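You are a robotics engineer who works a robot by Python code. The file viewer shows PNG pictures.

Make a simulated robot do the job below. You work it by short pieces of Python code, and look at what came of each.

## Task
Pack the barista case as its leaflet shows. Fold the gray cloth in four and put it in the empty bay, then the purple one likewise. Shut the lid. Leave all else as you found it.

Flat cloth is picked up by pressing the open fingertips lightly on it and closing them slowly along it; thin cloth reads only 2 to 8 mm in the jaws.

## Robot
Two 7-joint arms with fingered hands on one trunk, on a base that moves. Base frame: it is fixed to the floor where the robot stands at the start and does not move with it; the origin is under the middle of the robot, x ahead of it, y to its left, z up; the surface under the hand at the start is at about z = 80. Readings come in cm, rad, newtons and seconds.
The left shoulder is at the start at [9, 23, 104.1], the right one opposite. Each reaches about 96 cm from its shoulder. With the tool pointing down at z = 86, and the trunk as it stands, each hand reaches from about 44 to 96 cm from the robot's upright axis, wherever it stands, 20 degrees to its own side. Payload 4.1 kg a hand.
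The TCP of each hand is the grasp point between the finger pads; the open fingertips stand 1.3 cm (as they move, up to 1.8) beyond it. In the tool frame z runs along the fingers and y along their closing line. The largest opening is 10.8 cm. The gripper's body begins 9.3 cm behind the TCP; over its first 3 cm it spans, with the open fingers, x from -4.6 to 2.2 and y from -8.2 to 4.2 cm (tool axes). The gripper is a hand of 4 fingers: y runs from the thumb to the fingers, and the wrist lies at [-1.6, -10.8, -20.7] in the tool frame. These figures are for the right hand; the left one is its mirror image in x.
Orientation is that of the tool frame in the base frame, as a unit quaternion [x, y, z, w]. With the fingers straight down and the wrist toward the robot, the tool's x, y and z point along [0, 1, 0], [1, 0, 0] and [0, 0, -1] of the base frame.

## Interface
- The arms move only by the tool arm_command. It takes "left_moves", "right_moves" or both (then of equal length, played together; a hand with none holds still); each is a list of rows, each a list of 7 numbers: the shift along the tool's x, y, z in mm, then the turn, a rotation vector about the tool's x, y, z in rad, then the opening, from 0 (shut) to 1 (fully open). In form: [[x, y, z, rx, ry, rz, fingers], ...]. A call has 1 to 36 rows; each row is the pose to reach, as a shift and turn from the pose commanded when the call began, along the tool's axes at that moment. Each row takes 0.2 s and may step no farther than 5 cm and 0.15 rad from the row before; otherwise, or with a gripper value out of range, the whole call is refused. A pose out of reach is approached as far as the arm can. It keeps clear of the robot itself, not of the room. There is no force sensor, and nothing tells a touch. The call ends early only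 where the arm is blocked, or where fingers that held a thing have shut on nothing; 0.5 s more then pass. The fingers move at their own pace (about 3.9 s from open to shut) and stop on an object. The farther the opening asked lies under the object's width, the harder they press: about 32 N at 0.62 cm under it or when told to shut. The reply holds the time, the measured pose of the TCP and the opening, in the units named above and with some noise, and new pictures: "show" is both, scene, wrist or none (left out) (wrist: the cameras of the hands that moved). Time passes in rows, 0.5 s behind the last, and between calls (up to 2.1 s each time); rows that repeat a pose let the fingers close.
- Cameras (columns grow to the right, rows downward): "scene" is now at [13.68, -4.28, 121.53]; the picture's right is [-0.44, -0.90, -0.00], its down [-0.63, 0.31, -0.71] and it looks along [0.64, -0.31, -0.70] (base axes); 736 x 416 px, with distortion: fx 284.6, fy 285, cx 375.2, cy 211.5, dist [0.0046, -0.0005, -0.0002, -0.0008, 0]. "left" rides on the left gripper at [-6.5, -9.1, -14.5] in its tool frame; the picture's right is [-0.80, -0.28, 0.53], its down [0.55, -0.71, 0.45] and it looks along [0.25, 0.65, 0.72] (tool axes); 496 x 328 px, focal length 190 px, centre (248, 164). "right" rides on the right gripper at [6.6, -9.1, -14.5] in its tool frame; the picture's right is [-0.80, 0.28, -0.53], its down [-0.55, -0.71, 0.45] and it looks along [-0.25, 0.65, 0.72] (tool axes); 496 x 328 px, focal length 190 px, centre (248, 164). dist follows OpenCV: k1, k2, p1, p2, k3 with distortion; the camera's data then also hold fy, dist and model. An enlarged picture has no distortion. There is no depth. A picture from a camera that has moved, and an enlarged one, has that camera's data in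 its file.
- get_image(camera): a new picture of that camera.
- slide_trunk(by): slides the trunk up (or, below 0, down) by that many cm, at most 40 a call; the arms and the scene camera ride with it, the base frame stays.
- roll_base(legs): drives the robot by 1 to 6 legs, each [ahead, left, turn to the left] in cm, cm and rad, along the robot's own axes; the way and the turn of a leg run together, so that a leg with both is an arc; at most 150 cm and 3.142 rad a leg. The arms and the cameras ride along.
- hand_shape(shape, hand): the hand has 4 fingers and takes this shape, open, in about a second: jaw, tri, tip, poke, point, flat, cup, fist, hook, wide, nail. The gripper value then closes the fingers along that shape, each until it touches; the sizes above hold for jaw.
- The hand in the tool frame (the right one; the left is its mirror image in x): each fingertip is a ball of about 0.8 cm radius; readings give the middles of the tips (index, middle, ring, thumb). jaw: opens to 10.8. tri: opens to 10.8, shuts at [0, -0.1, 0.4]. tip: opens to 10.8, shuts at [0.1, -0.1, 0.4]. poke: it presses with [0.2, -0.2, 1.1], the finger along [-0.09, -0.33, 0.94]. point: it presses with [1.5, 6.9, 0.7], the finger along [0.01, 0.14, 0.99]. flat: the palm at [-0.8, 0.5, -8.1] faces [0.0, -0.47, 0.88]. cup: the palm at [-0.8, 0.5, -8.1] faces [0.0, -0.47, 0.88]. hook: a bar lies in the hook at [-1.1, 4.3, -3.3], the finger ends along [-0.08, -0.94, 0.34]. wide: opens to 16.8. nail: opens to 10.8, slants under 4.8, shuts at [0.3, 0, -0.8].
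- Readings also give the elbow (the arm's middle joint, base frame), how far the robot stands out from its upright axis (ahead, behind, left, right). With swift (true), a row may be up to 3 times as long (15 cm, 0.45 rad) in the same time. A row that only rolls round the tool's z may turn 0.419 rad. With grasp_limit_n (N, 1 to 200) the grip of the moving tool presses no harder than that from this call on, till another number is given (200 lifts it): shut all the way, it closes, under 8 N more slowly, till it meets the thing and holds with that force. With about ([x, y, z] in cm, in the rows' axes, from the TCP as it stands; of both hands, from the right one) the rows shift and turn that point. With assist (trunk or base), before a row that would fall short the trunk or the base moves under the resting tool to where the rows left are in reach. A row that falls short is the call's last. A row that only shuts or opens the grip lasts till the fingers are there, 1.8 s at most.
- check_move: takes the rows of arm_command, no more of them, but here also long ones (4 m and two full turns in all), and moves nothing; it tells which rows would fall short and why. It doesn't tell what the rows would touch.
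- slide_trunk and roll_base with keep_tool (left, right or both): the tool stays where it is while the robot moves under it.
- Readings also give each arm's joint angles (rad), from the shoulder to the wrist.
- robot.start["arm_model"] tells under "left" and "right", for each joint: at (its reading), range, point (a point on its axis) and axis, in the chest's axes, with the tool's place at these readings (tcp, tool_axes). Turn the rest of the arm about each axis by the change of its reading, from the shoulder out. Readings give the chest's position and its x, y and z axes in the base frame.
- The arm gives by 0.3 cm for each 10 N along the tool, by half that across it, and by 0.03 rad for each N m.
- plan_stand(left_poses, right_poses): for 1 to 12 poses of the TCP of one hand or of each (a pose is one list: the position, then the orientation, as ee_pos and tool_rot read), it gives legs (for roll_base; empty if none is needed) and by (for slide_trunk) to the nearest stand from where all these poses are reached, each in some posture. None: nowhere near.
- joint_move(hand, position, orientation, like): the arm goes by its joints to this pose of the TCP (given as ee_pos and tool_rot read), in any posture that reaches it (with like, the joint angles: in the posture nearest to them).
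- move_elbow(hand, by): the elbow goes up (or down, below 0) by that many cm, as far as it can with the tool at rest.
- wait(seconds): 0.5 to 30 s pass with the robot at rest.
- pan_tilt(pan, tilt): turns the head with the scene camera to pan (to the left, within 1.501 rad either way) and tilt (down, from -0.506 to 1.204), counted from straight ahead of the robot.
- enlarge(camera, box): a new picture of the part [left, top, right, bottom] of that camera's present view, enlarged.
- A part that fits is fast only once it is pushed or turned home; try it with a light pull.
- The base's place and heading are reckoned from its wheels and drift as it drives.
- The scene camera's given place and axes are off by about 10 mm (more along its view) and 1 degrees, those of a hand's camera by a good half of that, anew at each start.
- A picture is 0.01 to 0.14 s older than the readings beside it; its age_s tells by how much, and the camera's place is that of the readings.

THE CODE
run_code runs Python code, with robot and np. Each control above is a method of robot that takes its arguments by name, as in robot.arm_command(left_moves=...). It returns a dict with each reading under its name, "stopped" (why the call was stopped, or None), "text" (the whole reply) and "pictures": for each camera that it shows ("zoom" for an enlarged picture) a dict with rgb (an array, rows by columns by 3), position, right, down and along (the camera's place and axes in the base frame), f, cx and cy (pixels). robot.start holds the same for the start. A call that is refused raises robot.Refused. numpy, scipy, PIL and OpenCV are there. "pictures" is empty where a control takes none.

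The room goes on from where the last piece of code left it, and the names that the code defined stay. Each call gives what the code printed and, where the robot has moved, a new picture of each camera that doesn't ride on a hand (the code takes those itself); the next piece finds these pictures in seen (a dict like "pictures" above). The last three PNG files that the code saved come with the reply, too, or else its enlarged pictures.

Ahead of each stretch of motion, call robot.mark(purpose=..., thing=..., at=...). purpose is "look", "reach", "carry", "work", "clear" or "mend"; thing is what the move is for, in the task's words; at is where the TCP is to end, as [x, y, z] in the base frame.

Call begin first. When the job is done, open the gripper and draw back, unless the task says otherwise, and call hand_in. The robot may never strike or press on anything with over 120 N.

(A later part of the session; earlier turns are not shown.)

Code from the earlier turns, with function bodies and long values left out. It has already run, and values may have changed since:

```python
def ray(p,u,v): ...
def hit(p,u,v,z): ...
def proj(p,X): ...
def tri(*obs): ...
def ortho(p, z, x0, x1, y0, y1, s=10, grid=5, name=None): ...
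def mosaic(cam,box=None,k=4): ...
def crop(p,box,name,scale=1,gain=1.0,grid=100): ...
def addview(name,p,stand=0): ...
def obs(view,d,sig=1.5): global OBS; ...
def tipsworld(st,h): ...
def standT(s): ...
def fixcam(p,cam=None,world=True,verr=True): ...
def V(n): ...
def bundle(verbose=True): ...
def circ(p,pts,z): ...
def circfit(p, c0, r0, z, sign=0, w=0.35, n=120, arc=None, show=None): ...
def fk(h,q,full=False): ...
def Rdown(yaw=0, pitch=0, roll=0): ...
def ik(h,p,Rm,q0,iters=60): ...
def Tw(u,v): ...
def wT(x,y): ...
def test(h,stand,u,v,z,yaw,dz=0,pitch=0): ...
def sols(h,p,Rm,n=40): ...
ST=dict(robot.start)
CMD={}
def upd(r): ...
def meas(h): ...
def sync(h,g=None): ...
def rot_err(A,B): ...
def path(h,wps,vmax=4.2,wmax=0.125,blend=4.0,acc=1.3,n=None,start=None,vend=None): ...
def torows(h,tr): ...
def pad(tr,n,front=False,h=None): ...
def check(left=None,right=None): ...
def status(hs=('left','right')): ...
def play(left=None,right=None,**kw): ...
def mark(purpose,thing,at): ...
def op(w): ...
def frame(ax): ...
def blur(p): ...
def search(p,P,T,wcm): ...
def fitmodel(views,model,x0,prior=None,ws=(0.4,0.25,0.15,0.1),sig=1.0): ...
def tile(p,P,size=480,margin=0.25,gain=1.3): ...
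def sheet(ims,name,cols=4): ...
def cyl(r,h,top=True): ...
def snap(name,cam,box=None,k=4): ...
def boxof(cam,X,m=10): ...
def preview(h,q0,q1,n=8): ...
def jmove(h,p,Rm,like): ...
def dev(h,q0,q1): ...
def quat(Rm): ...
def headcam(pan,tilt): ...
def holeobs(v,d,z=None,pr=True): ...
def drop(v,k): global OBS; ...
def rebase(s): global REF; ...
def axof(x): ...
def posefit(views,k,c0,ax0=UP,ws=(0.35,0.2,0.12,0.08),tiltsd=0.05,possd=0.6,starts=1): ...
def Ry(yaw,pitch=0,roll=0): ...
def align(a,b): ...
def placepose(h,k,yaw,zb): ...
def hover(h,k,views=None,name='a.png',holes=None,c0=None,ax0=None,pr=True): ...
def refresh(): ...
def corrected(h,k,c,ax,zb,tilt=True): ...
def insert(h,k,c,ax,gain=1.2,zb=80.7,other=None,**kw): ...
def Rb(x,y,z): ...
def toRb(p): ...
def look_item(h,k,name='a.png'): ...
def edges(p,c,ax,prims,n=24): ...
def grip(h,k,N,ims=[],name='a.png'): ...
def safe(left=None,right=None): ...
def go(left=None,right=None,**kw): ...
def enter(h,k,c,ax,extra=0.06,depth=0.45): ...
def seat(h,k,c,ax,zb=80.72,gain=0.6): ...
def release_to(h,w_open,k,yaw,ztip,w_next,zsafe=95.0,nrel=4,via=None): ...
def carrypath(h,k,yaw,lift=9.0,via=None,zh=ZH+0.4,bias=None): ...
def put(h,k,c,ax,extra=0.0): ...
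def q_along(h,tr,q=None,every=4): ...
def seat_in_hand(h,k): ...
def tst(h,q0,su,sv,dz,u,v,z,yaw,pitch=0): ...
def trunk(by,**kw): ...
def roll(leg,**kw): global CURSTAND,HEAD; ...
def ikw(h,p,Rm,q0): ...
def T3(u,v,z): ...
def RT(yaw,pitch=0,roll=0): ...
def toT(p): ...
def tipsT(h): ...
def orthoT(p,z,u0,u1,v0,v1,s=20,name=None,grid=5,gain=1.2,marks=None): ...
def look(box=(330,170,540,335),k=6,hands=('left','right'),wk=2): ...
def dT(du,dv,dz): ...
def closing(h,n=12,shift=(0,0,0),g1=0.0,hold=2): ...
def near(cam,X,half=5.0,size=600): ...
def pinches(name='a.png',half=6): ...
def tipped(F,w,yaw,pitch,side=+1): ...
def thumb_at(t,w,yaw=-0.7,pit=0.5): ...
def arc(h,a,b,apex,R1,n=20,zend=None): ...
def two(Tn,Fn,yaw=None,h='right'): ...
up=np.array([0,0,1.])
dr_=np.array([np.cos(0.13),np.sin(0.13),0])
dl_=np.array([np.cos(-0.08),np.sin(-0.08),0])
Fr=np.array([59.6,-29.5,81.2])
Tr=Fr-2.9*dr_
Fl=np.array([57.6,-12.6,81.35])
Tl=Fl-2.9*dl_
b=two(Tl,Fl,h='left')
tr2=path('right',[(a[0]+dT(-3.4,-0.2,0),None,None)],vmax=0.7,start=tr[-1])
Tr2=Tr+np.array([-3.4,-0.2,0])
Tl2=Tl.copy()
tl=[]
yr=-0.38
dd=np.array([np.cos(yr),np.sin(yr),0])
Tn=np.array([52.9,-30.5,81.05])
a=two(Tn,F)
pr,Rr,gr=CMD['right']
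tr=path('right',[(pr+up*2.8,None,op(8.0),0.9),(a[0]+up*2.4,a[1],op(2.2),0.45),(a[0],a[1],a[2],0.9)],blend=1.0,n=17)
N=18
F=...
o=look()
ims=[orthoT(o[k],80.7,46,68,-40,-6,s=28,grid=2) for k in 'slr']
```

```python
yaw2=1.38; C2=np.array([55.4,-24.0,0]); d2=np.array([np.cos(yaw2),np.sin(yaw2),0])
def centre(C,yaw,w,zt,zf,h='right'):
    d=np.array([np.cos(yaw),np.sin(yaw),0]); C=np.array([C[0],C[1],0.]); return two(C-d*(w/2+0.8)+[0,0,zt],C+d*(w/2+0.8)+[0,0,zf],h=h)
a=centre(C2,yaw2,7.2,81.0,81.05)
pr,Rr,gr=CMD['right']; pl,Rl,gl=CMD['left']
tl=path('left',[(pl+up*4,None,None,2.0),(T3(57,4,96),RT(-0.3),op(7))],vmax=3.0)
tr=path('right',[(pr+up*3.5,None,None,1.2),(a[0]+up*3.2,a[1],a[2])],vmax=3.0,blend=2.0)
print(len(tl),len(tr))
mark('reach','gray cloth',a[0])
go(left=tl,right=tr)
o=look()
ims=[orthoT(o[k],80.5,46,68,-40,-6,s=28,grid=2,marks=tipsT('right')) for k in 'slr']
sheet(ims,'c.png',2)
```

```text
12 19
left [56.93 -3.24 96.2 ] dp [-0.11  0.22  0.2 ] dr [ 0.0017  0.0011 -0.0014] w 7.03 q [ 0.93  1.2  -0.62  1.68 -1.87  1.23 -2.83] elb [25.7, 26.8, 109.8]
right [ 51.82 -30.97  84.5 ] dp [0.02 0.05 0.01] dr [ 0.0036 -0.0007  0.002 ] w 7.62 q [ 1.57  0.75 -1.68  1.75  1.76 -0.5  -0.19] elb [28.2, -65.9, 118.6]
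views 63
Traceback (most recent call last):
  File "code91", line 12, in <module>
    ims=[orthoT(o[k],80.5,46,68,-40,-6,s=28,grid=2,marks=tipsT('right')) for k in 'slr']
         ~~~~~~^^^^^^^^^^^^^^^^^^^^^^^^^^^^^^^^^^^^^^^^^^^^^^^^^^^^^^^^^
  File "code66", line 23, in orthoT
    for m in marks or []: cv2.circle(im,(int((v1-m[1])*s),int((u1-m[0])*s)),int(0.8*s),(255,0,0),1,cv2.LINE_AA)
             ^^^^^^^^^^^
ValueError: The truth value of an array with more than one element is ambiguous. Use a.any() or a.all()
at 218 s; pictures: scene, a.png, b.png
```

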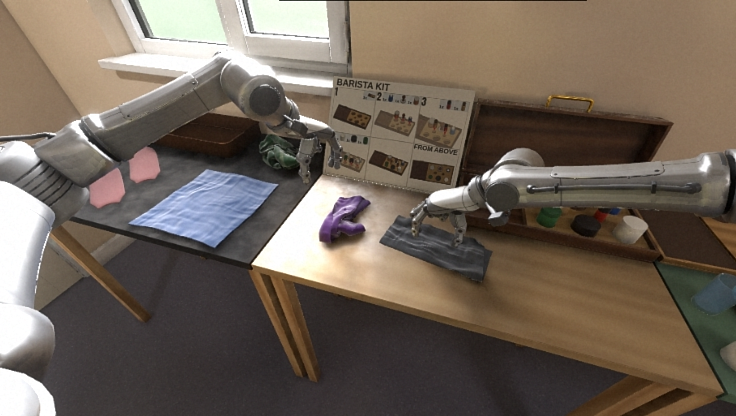

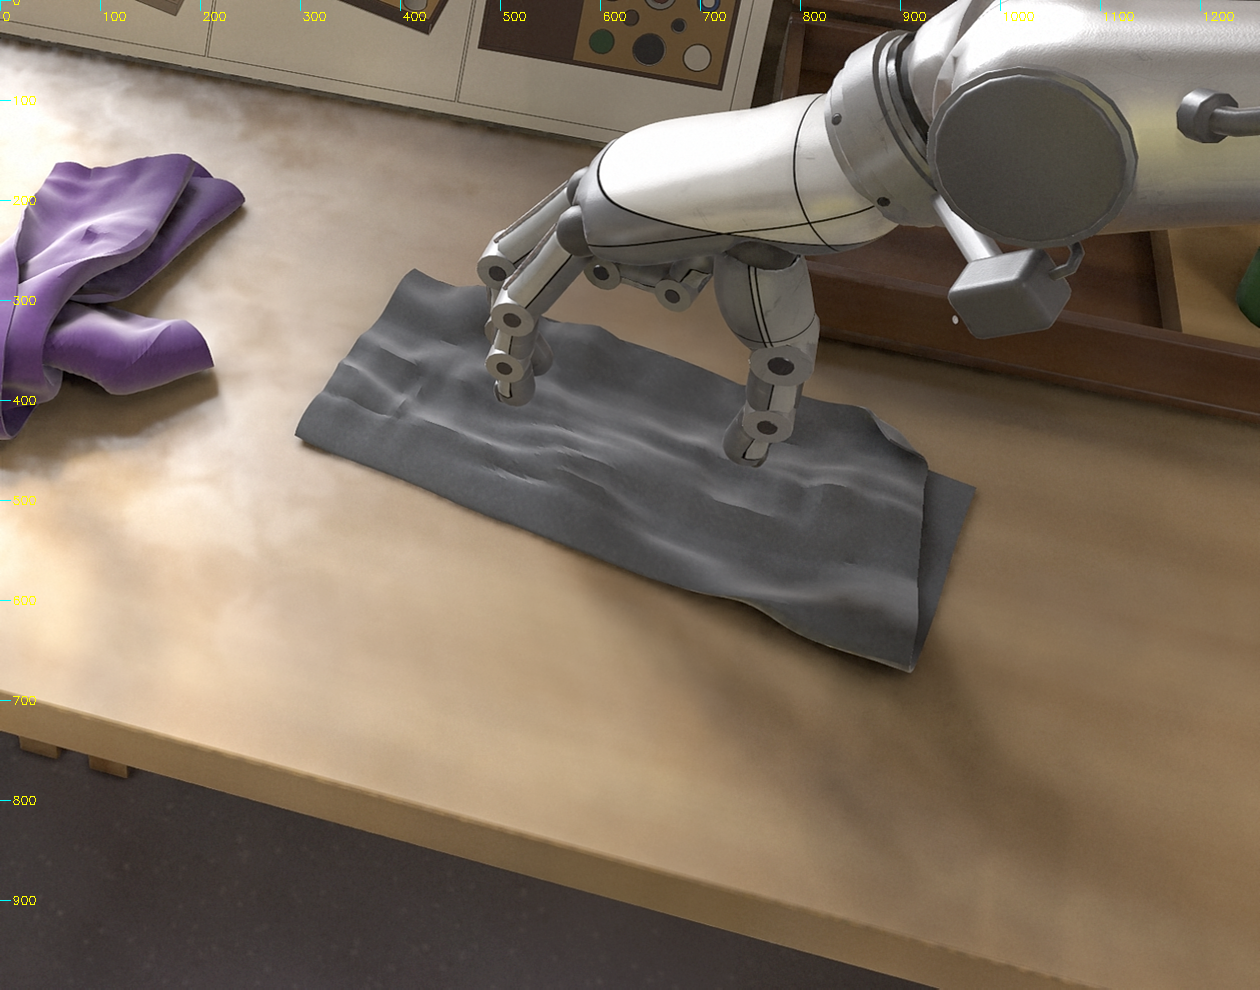

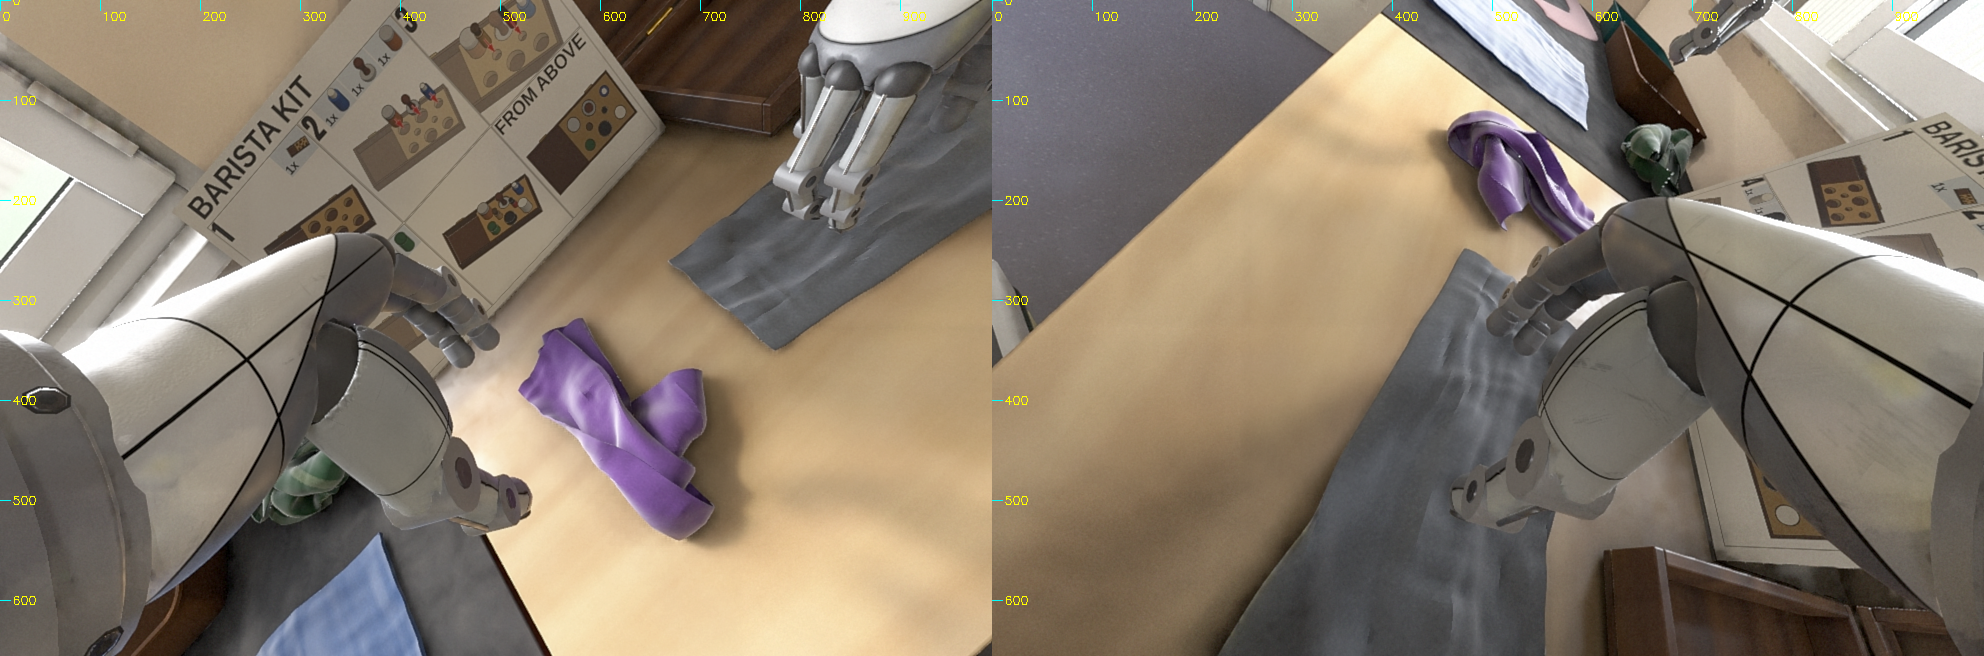

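```python
ims=[orthoT(o[k],80.4,46,68,-40,-6,s=28,grid=2,marks=list(tipsT('right'))) for k in 'slr']
sheet(ims,'c.png',2)
print(tipsT('right'))
for uv in [(296,435),(414,269),(912,671),(975,487),(927,465),(866,406)]: print(uv,toT(hit(o['s'],*uv,80.4)).round(2))
PUR0=o
```

```text
[[ 55.35 -19.42  84.12]
 [ 57.13 -19.76  84.22]
 [ 55.17 -28.37  84.11]]
(296, 435) [ 53.5  -10.87  80.4 ]
(414, 269) [ 65.01 -13.22  80.4 ]
(912, 671) [ 48.92 -35.51  80.4 ]
(975, 487) [ 58.82 -37.83  80.4 ]
(927, 465) [ 59.48 -35.97  80.4 ]
(866, 406) [ 62.18 -33.46  80.4 ]
at 218 s; pictures: c.png
```

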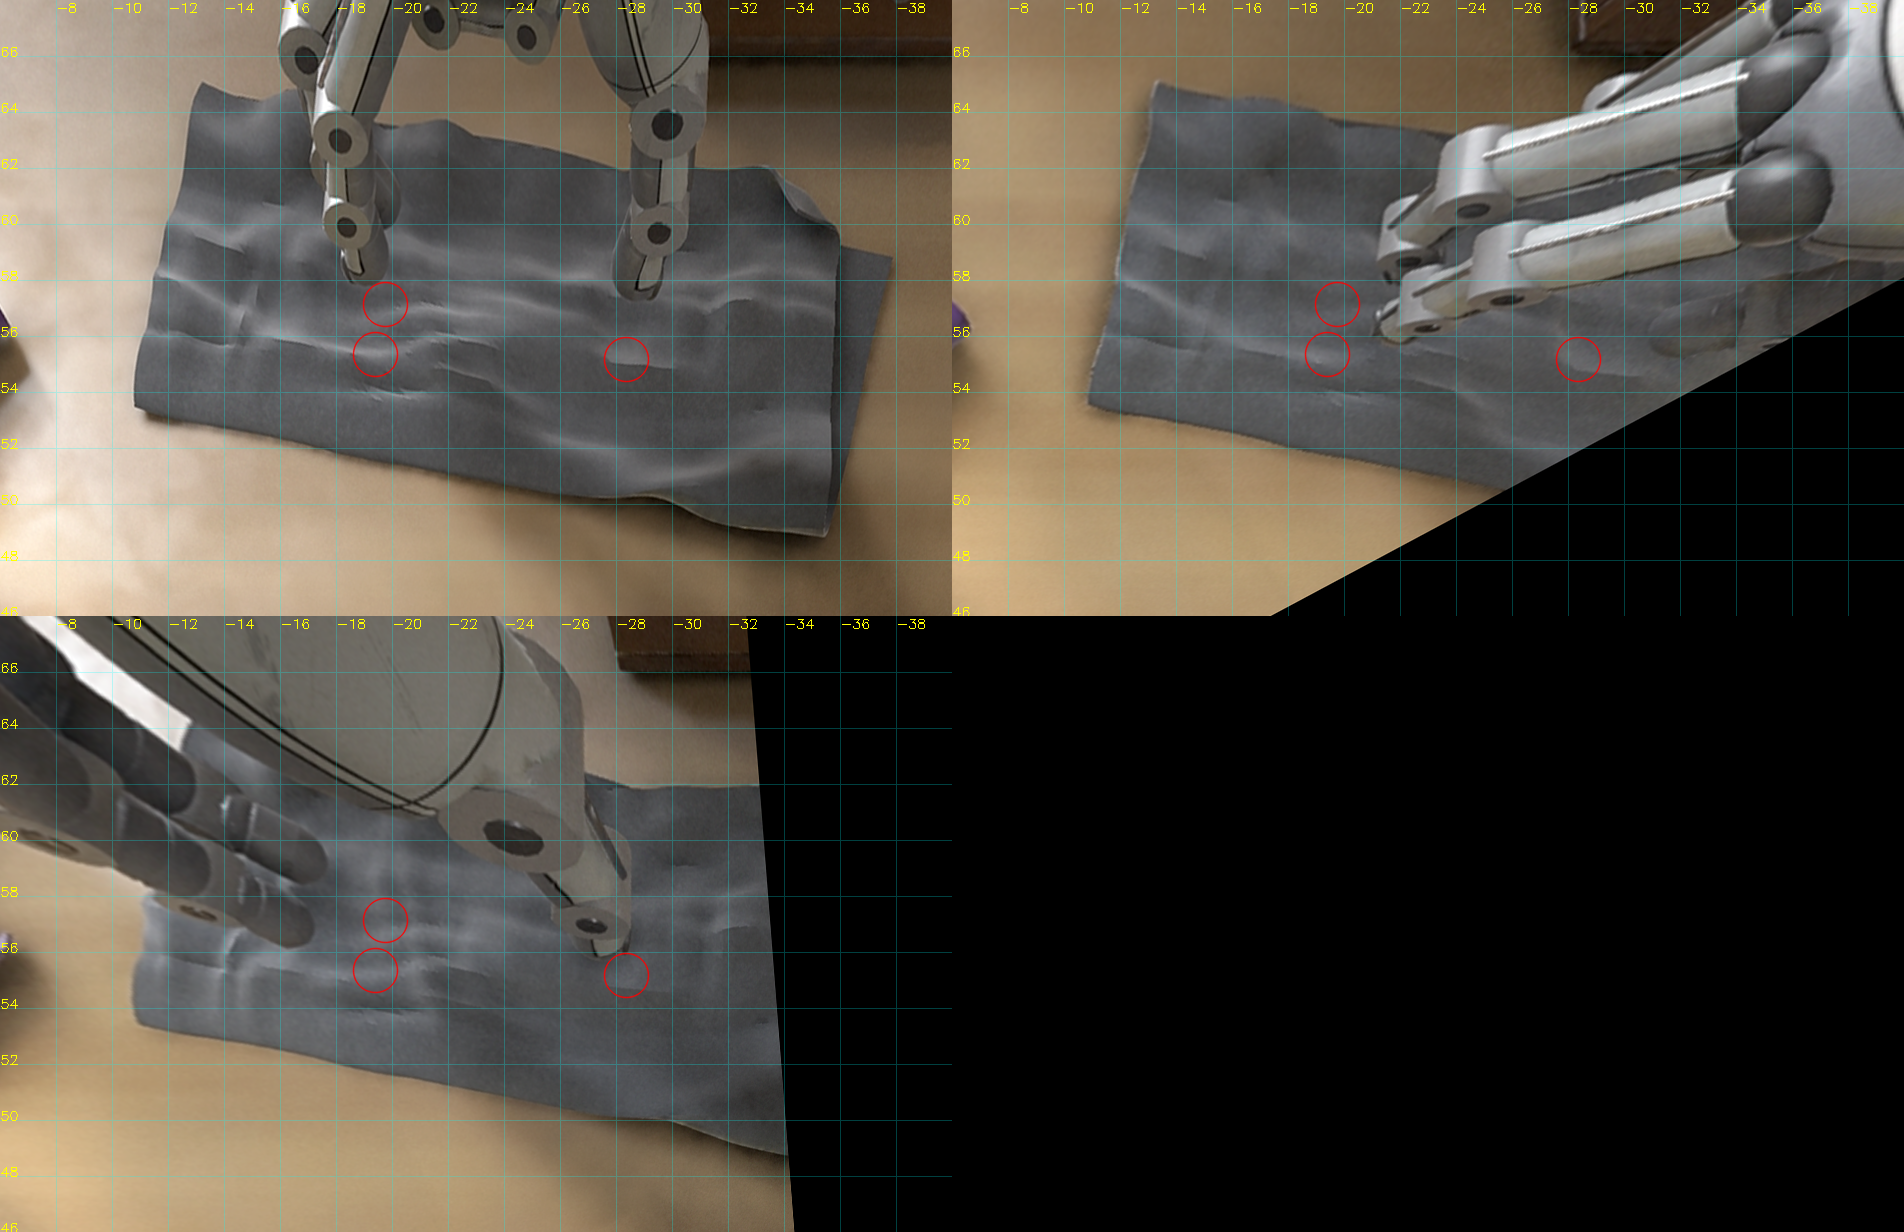

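```python
C2=np.array([55.3,-23.95,0])
a=centre(C2,yaw2,7.2,81.0,81.06)
tr=path('right',[(a[0],a[1],a[2])],vmax=1.0)
for w in np.arange(6.8,1.1,-0.4): 
    tr.append(centre(C2,yaw2,w,81.02+0.08*(7.2-w)/6,81.08+0.1*(7.2-w)/6))
e=tr[-1]
tr+=[(e[0]+up*0.1,e[1],op(0.7)),(e[0]+up*0.2,e[1],op(0.2)),(e[0]+up*0.3,e[1],0),(e[0]+up*0.3,e[1],0)]
mark('work','gray cloth',tr[-1][0])
go(right=tr,grasp_limit_n=16)
print(tipsT('right'))
o=look()
```

```text
STOPPED: stopped in row 6 (right hand): the held thing left the tool; the commanded pose is now the measured one
clock: 220.3
left_ee_pos: [56.88, -3.31, 96.2]
left_tool_rot: [0.842, 0.539, 0.0, -0.001]
left_grip_width: 7.03
left_shape: tri
left_fingertips: [[-0.93, 4.38, 0.46], [0.9, 4.18, 0.39], [2.69, -0.74, -5.86], [0.52, -4.3, 0.3]]
left_joint angles: [0.93, 1.196, -0.618, 1.686, -1.871, 1.229, -2.826]
left_elbow: [25.7, 26.8, 109.8]
right_ee_pos: [51.78, -30.87, 81.42]
right_tool_rot: [0.159, 0.987, 0.012, 0.002]
right_grip_width: 7.03
right_shape: tri
right_fingertips: [[1.04, 3.97, 0.5], [-0.88, 3.9, 0.35], [-2.72, -0.78, -6.01], [-0.5, -4.65, 0.27]]
right_joint angles: [1.532, 0.717, -1.716, 1.723, 1.719, -0.461, -0.188]
right_elbow: [28.6, -65.4, 117.0]
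right joints allow a turn about the tool's z of: [0.0, -2.793]
trunk travel left (down, up): [-63.7, 30.3]
robot x, y, heading: [-11.75, -23.65, -0.124]
stands out: [73.0, 29.0, 63.0, 44.0]
chest position: [-11.22, -23.77, 112.97]
chest axes: [[0.9917, -0.1288, -0.0046], [0.1288, 0.9917, -0.0012], [0.0047, 0.0006, 1.0]]
head pan, tilt: [0.298, 0.721]
stopped in row 6 (right hand): the held thing left the tool; the commanded pose is now the measured one
right [ 51.78 -30.87  81.42] dp [ 0.08  0.1  -0.31] dr [-0.0416  0.0137  0.0019] w 7.03 q [ 1.53  0.72 -1.72  1.72  1.72 -0.46 -0.19] elb [28.6, -65.4, 117.0]
Traceback (most recent call last):
  File "code93", line 9, in <module>
    go(right=tr,grasp_limit_n=16)
    ~~^^^^^^^^^^^^^^^^^^^^^^^^^^^
  File "code37", line 9, in go
    safe(left,right); return play(left=left,right=right,**kw)
                             ~~~~^^^^^^^^^^^^^^^^^^^^^^^^^^^^
  File "code12", line 62, in play
    raise RuntimeError('stopped: %s'%r['stopped'])
RuntimeError: stopped: stopped in row 6 (right hand): the held thing left the tool; the commanded pose is now the measured one
at 220 s; pictures: scene
```

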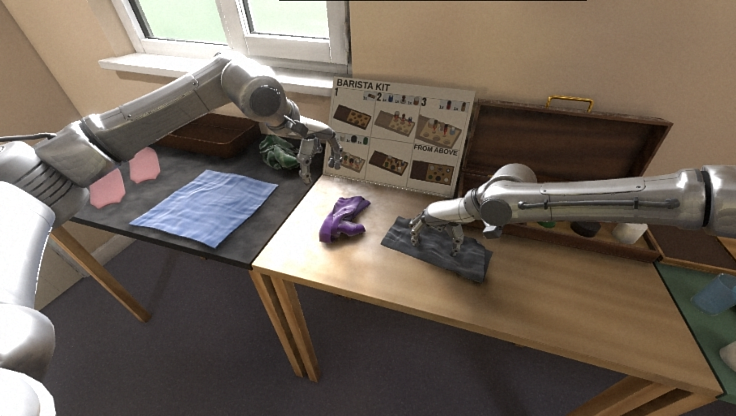

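```python
print(CMD['right'][2], tipsT('right'))
tr=[]
for w in np.arange(6.6,1.1,-0.4): 
    tr.append(centre(C2,yaw2,w,81.02+0.08*(7.2-w)/6,81.08+0.1*(7.2-w)/6))
e=tr[-1]
tr+=[(e[0]+up*0.05,e[1],op(1.0)),(e[0]+up*0.1,e[1],op(0.6)),(e[0]+up*0.2,e[1],op(0.2)),(e[0]+up*0.3,e[1],0),(e[0]+up*0.3,e[1],0)]
try: go(right=tr)
except RuntimeError as ex: print(ex)
print(tipsT('right'))
o=look()
```

```text
0 [[ 55.09 -19.76  81.02]
 [ 56.96 -20.19  81.17]
 [ 54.98 -28.52  81.04]]
right [ 51.65 -30.99  81.73] dp [-0.05 -0.02  0.  ] dr [ 0.0026 -0.0021 -0.0024] w 0.0 q [ 1.52  0.74 -1.7   1.74  1.71 -0.43 -0.19] elb [28.1, -66.3, 116.7]
[[ 54.3  -23.35  81.3 ]
 [ 56.19 -23.78  81.36]
 [ 55.06 -24.7   81.33]]
views 64
at 227 s; pictures: scene, a.png, b.png
```

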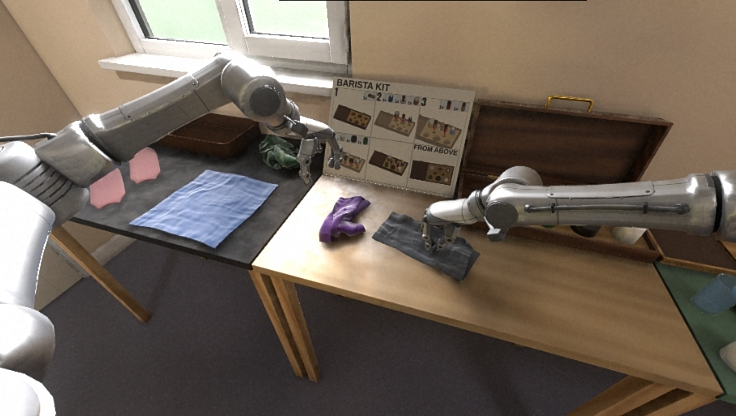

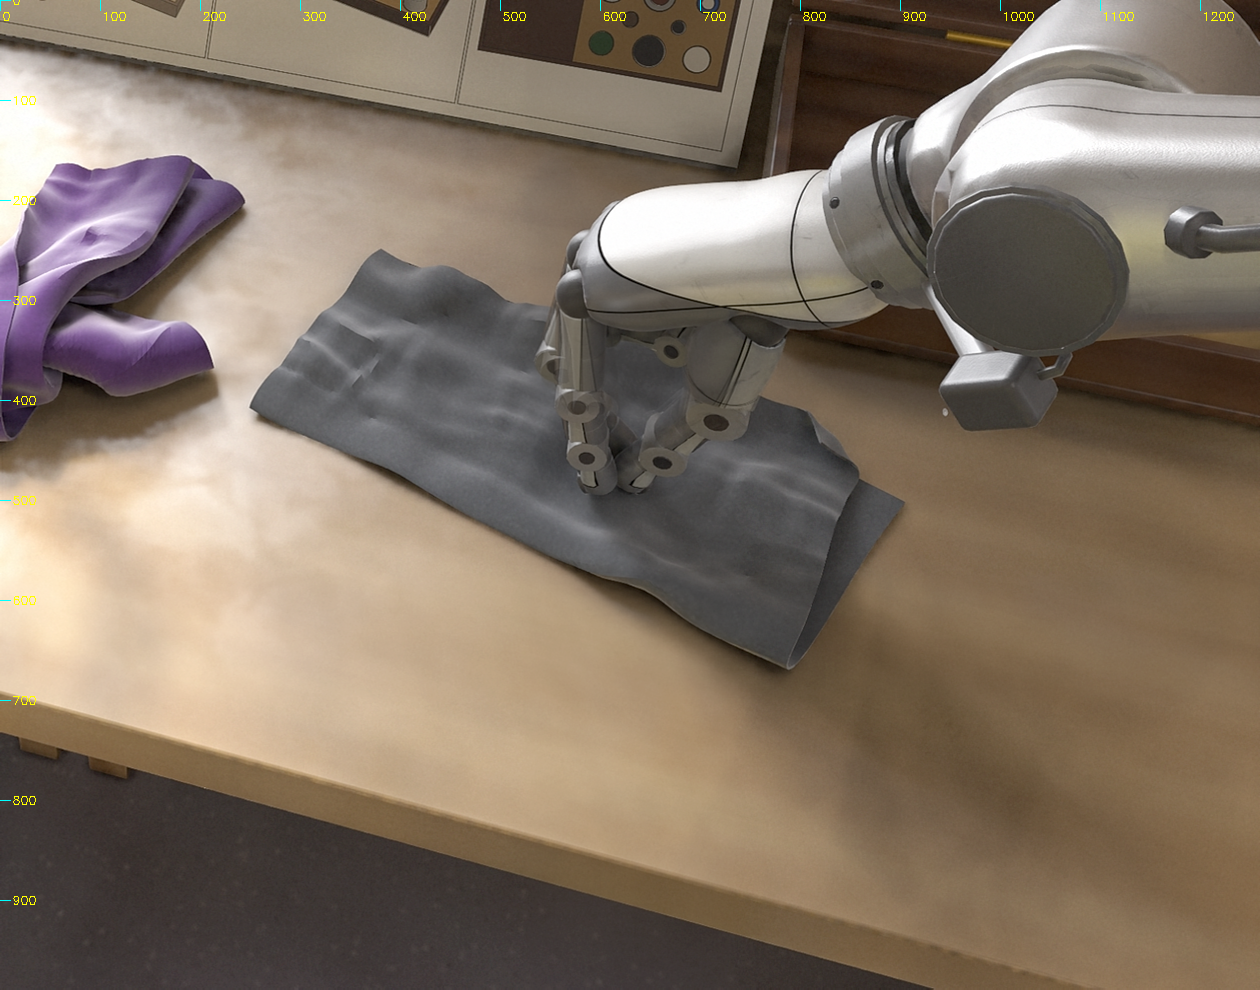

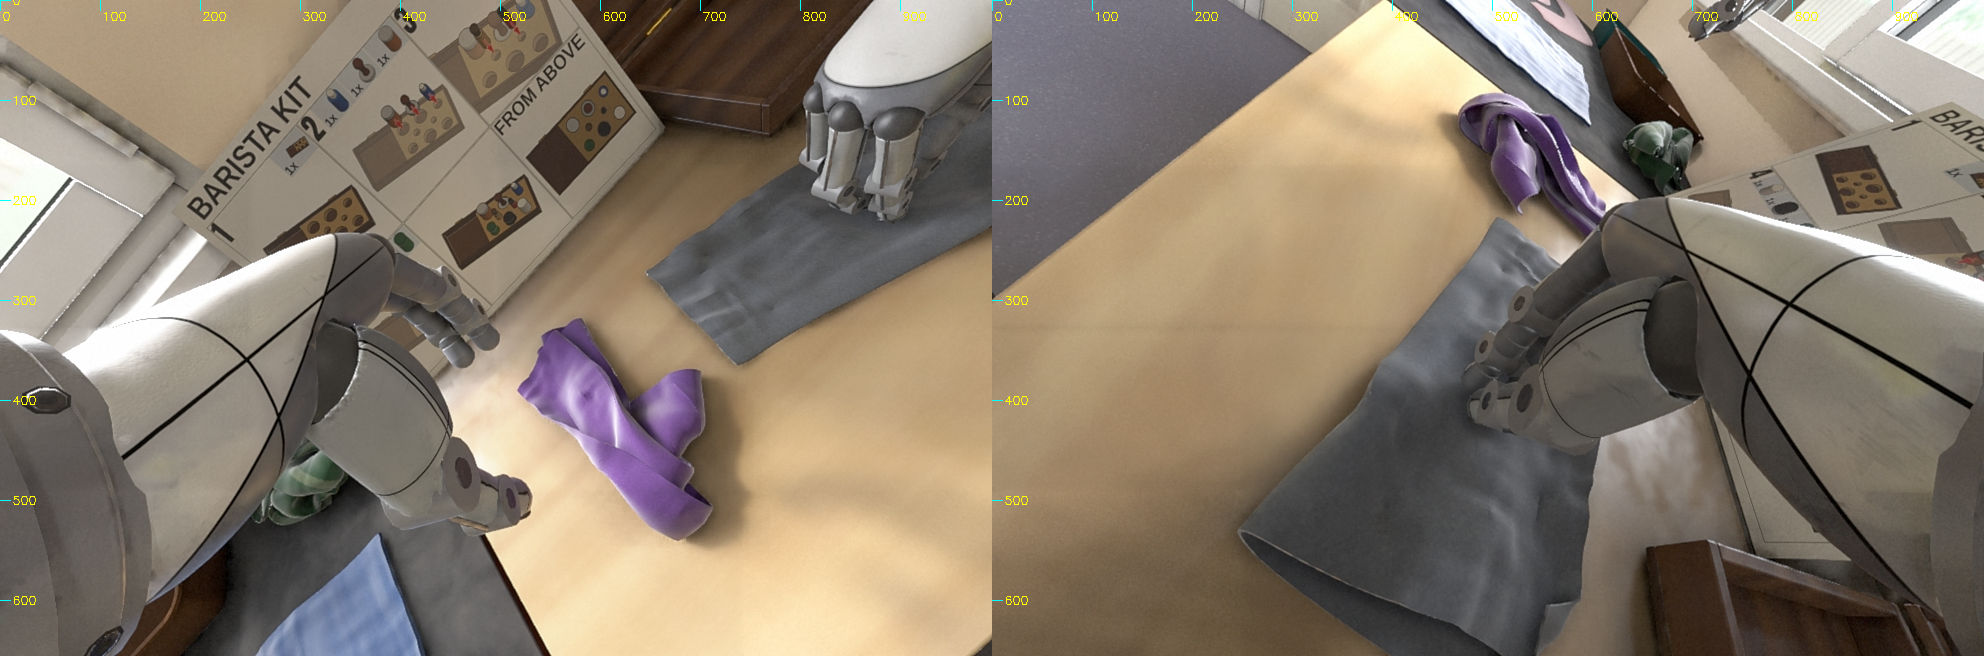

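```python
P=[toT(hit(o['s'],*uv,80.4)) for uv in [(250,408),(380,250),(790,668),(903,502),(858,478)]]
print(np.round(P,2))
ax=(P[0]-P[2]); yaw2=np.arctan2(ax[1],ax[0]); nrm=np.array([np.sin(yaw2),-np.cos(yaw2),0])
C2=(P[0]+P[2])/2+nrm*5.2+0.15*ax/np.linalg.norm(ax); print(yaw2,C2)
def pz(w): return (80.93+0.2*(10.4-w)/9, 80.85+0.25*(10.4-w)/9)
a=centre(C2,yaw2,10.4,*pz(10.4))
pr,Rr,gr=CMD['right']
tr=path('right',[(pr+up*1.0,None,op(1.5),0.45),(a[0]+up*1.6,a[1],a[2],0.25),(a[0],a[1],a[2],0.5)],blend=0.5,n=22)
print(len(tr))
tr+=[tr[-1]]
for w in np.arange(10.05,6.9,-0.35): tr.append(centre(C2,yaw2,w,*pz(w)))
mark('mend','gray cloth',tr[-1][0])
try: go(right=tr)
except RuntimeError as ex: print(ex)
print(tipsT('right'),ST['right_fingertips'])
o=look()
```

```text
[[ 54.5   -8.58  80.4 ]
 [ 65.95 -11.4   80.4 ]
 [ 47.83 -31.27  80.4 ]
 [ 57.24 -35.09  80.4 ]
 [ 58.02 -33.32  80.4 ]]
1.285015273393784 [ 56.19639973 -21.24618178  80.4       ]
22
right [ 52.96 -28.47  81.38] dp [ 0.01 -0.08  0.13] dr [-0.0021 -0.001  -0.0047] w 6.57 q [ 1.58  0.65 -1.8   1.7   1.55 -0.4   0.1 ] elb [29.7, -62.7, 117.8]
[[ 56.45 -17.35  81.02]
 [ 58.27 -17.65  81.12]
 [ 55.42 -25.33  81.02]] [[0.92, 3.88, 0.4], [-0.91, 4.11, 0.31], [-2.69, -0.68, -6.09], [-0.38, -4.06, 0.32]]
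views 65
at 239 s; pictures: scene, a.png, b.png
```

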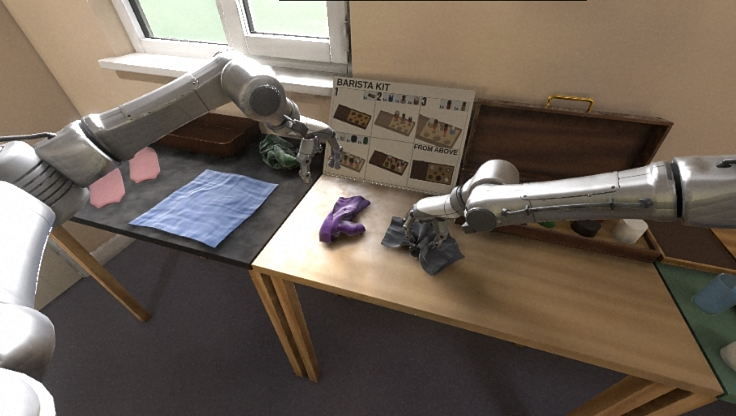

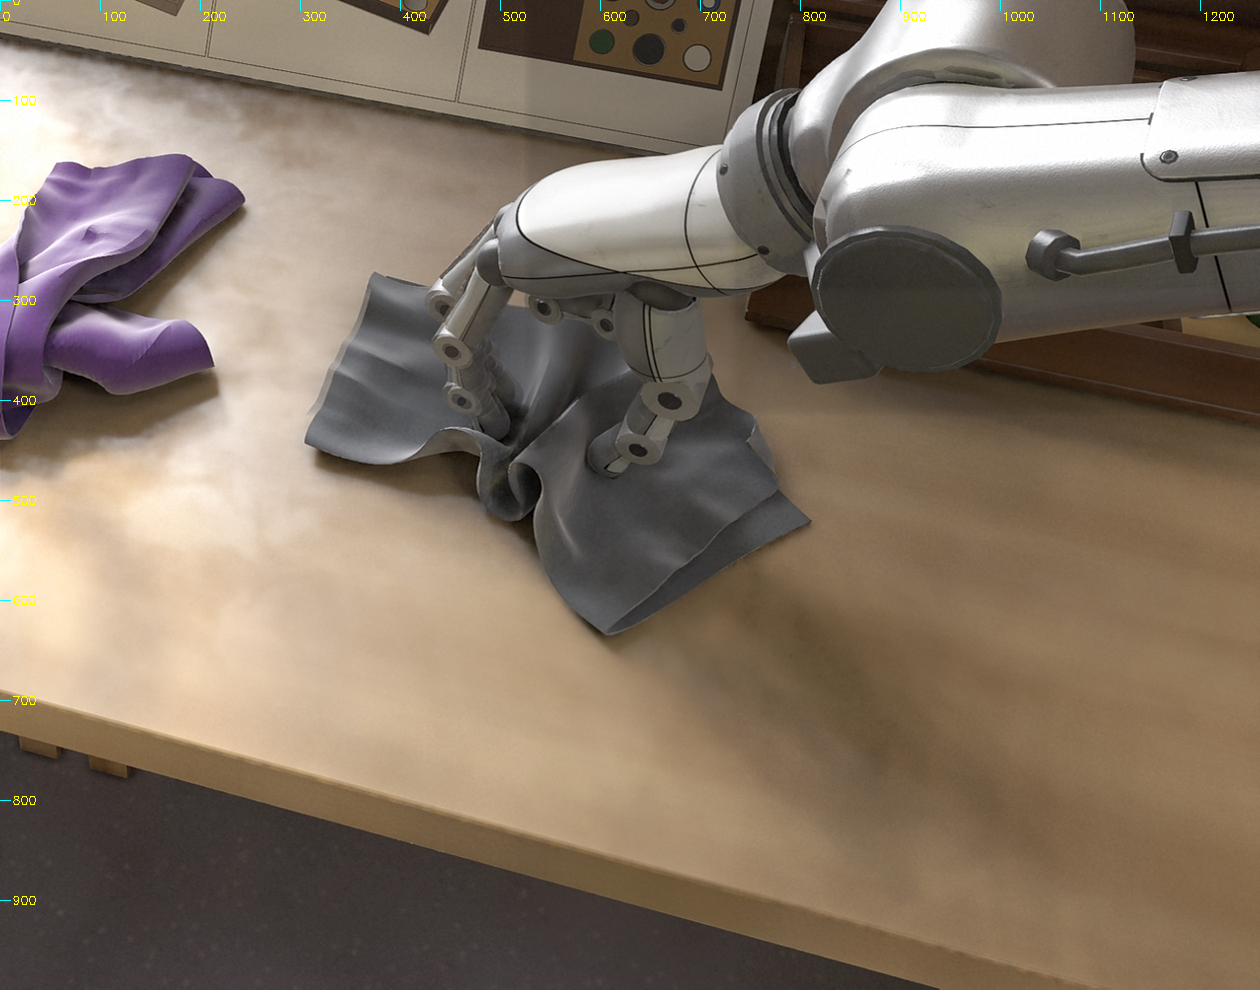

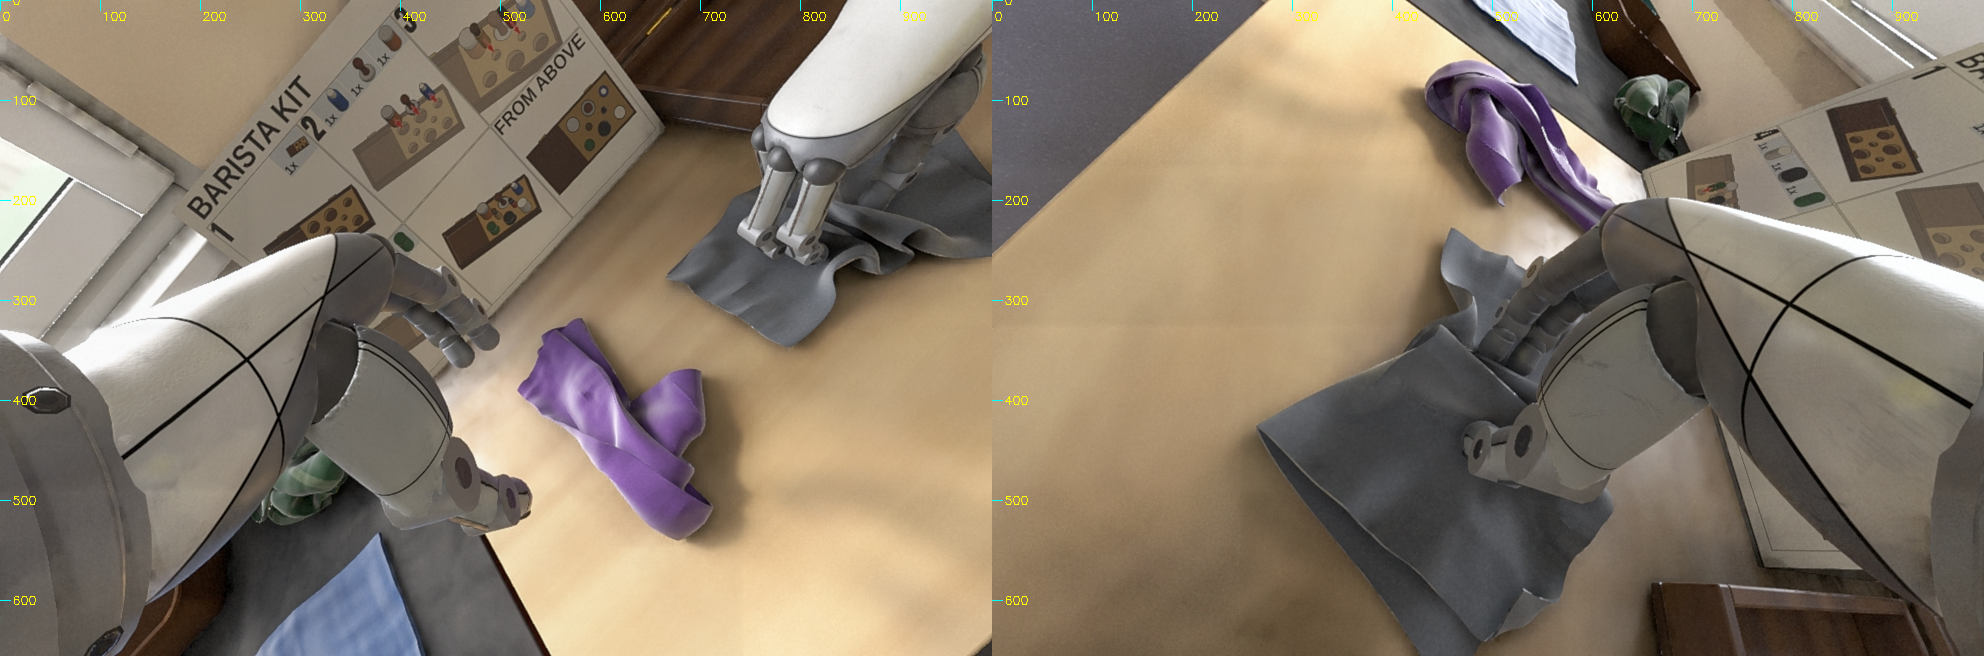

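```python
X=T3(56,-21,81.5)
sheet([near('scene',X,10,size=900),near('left',X,10,size=900),near('right',X,10,size=900)],'a.png',2)
ims=[orthoT(o[k],81.0,44,68,-36,-6,s=30,grid=2,marks=list(tipsT('right'))) for k in 'slr']
sheet(ims,'c.png',2)
```

```text
at 239 s; pictures: a.png, c.png
```

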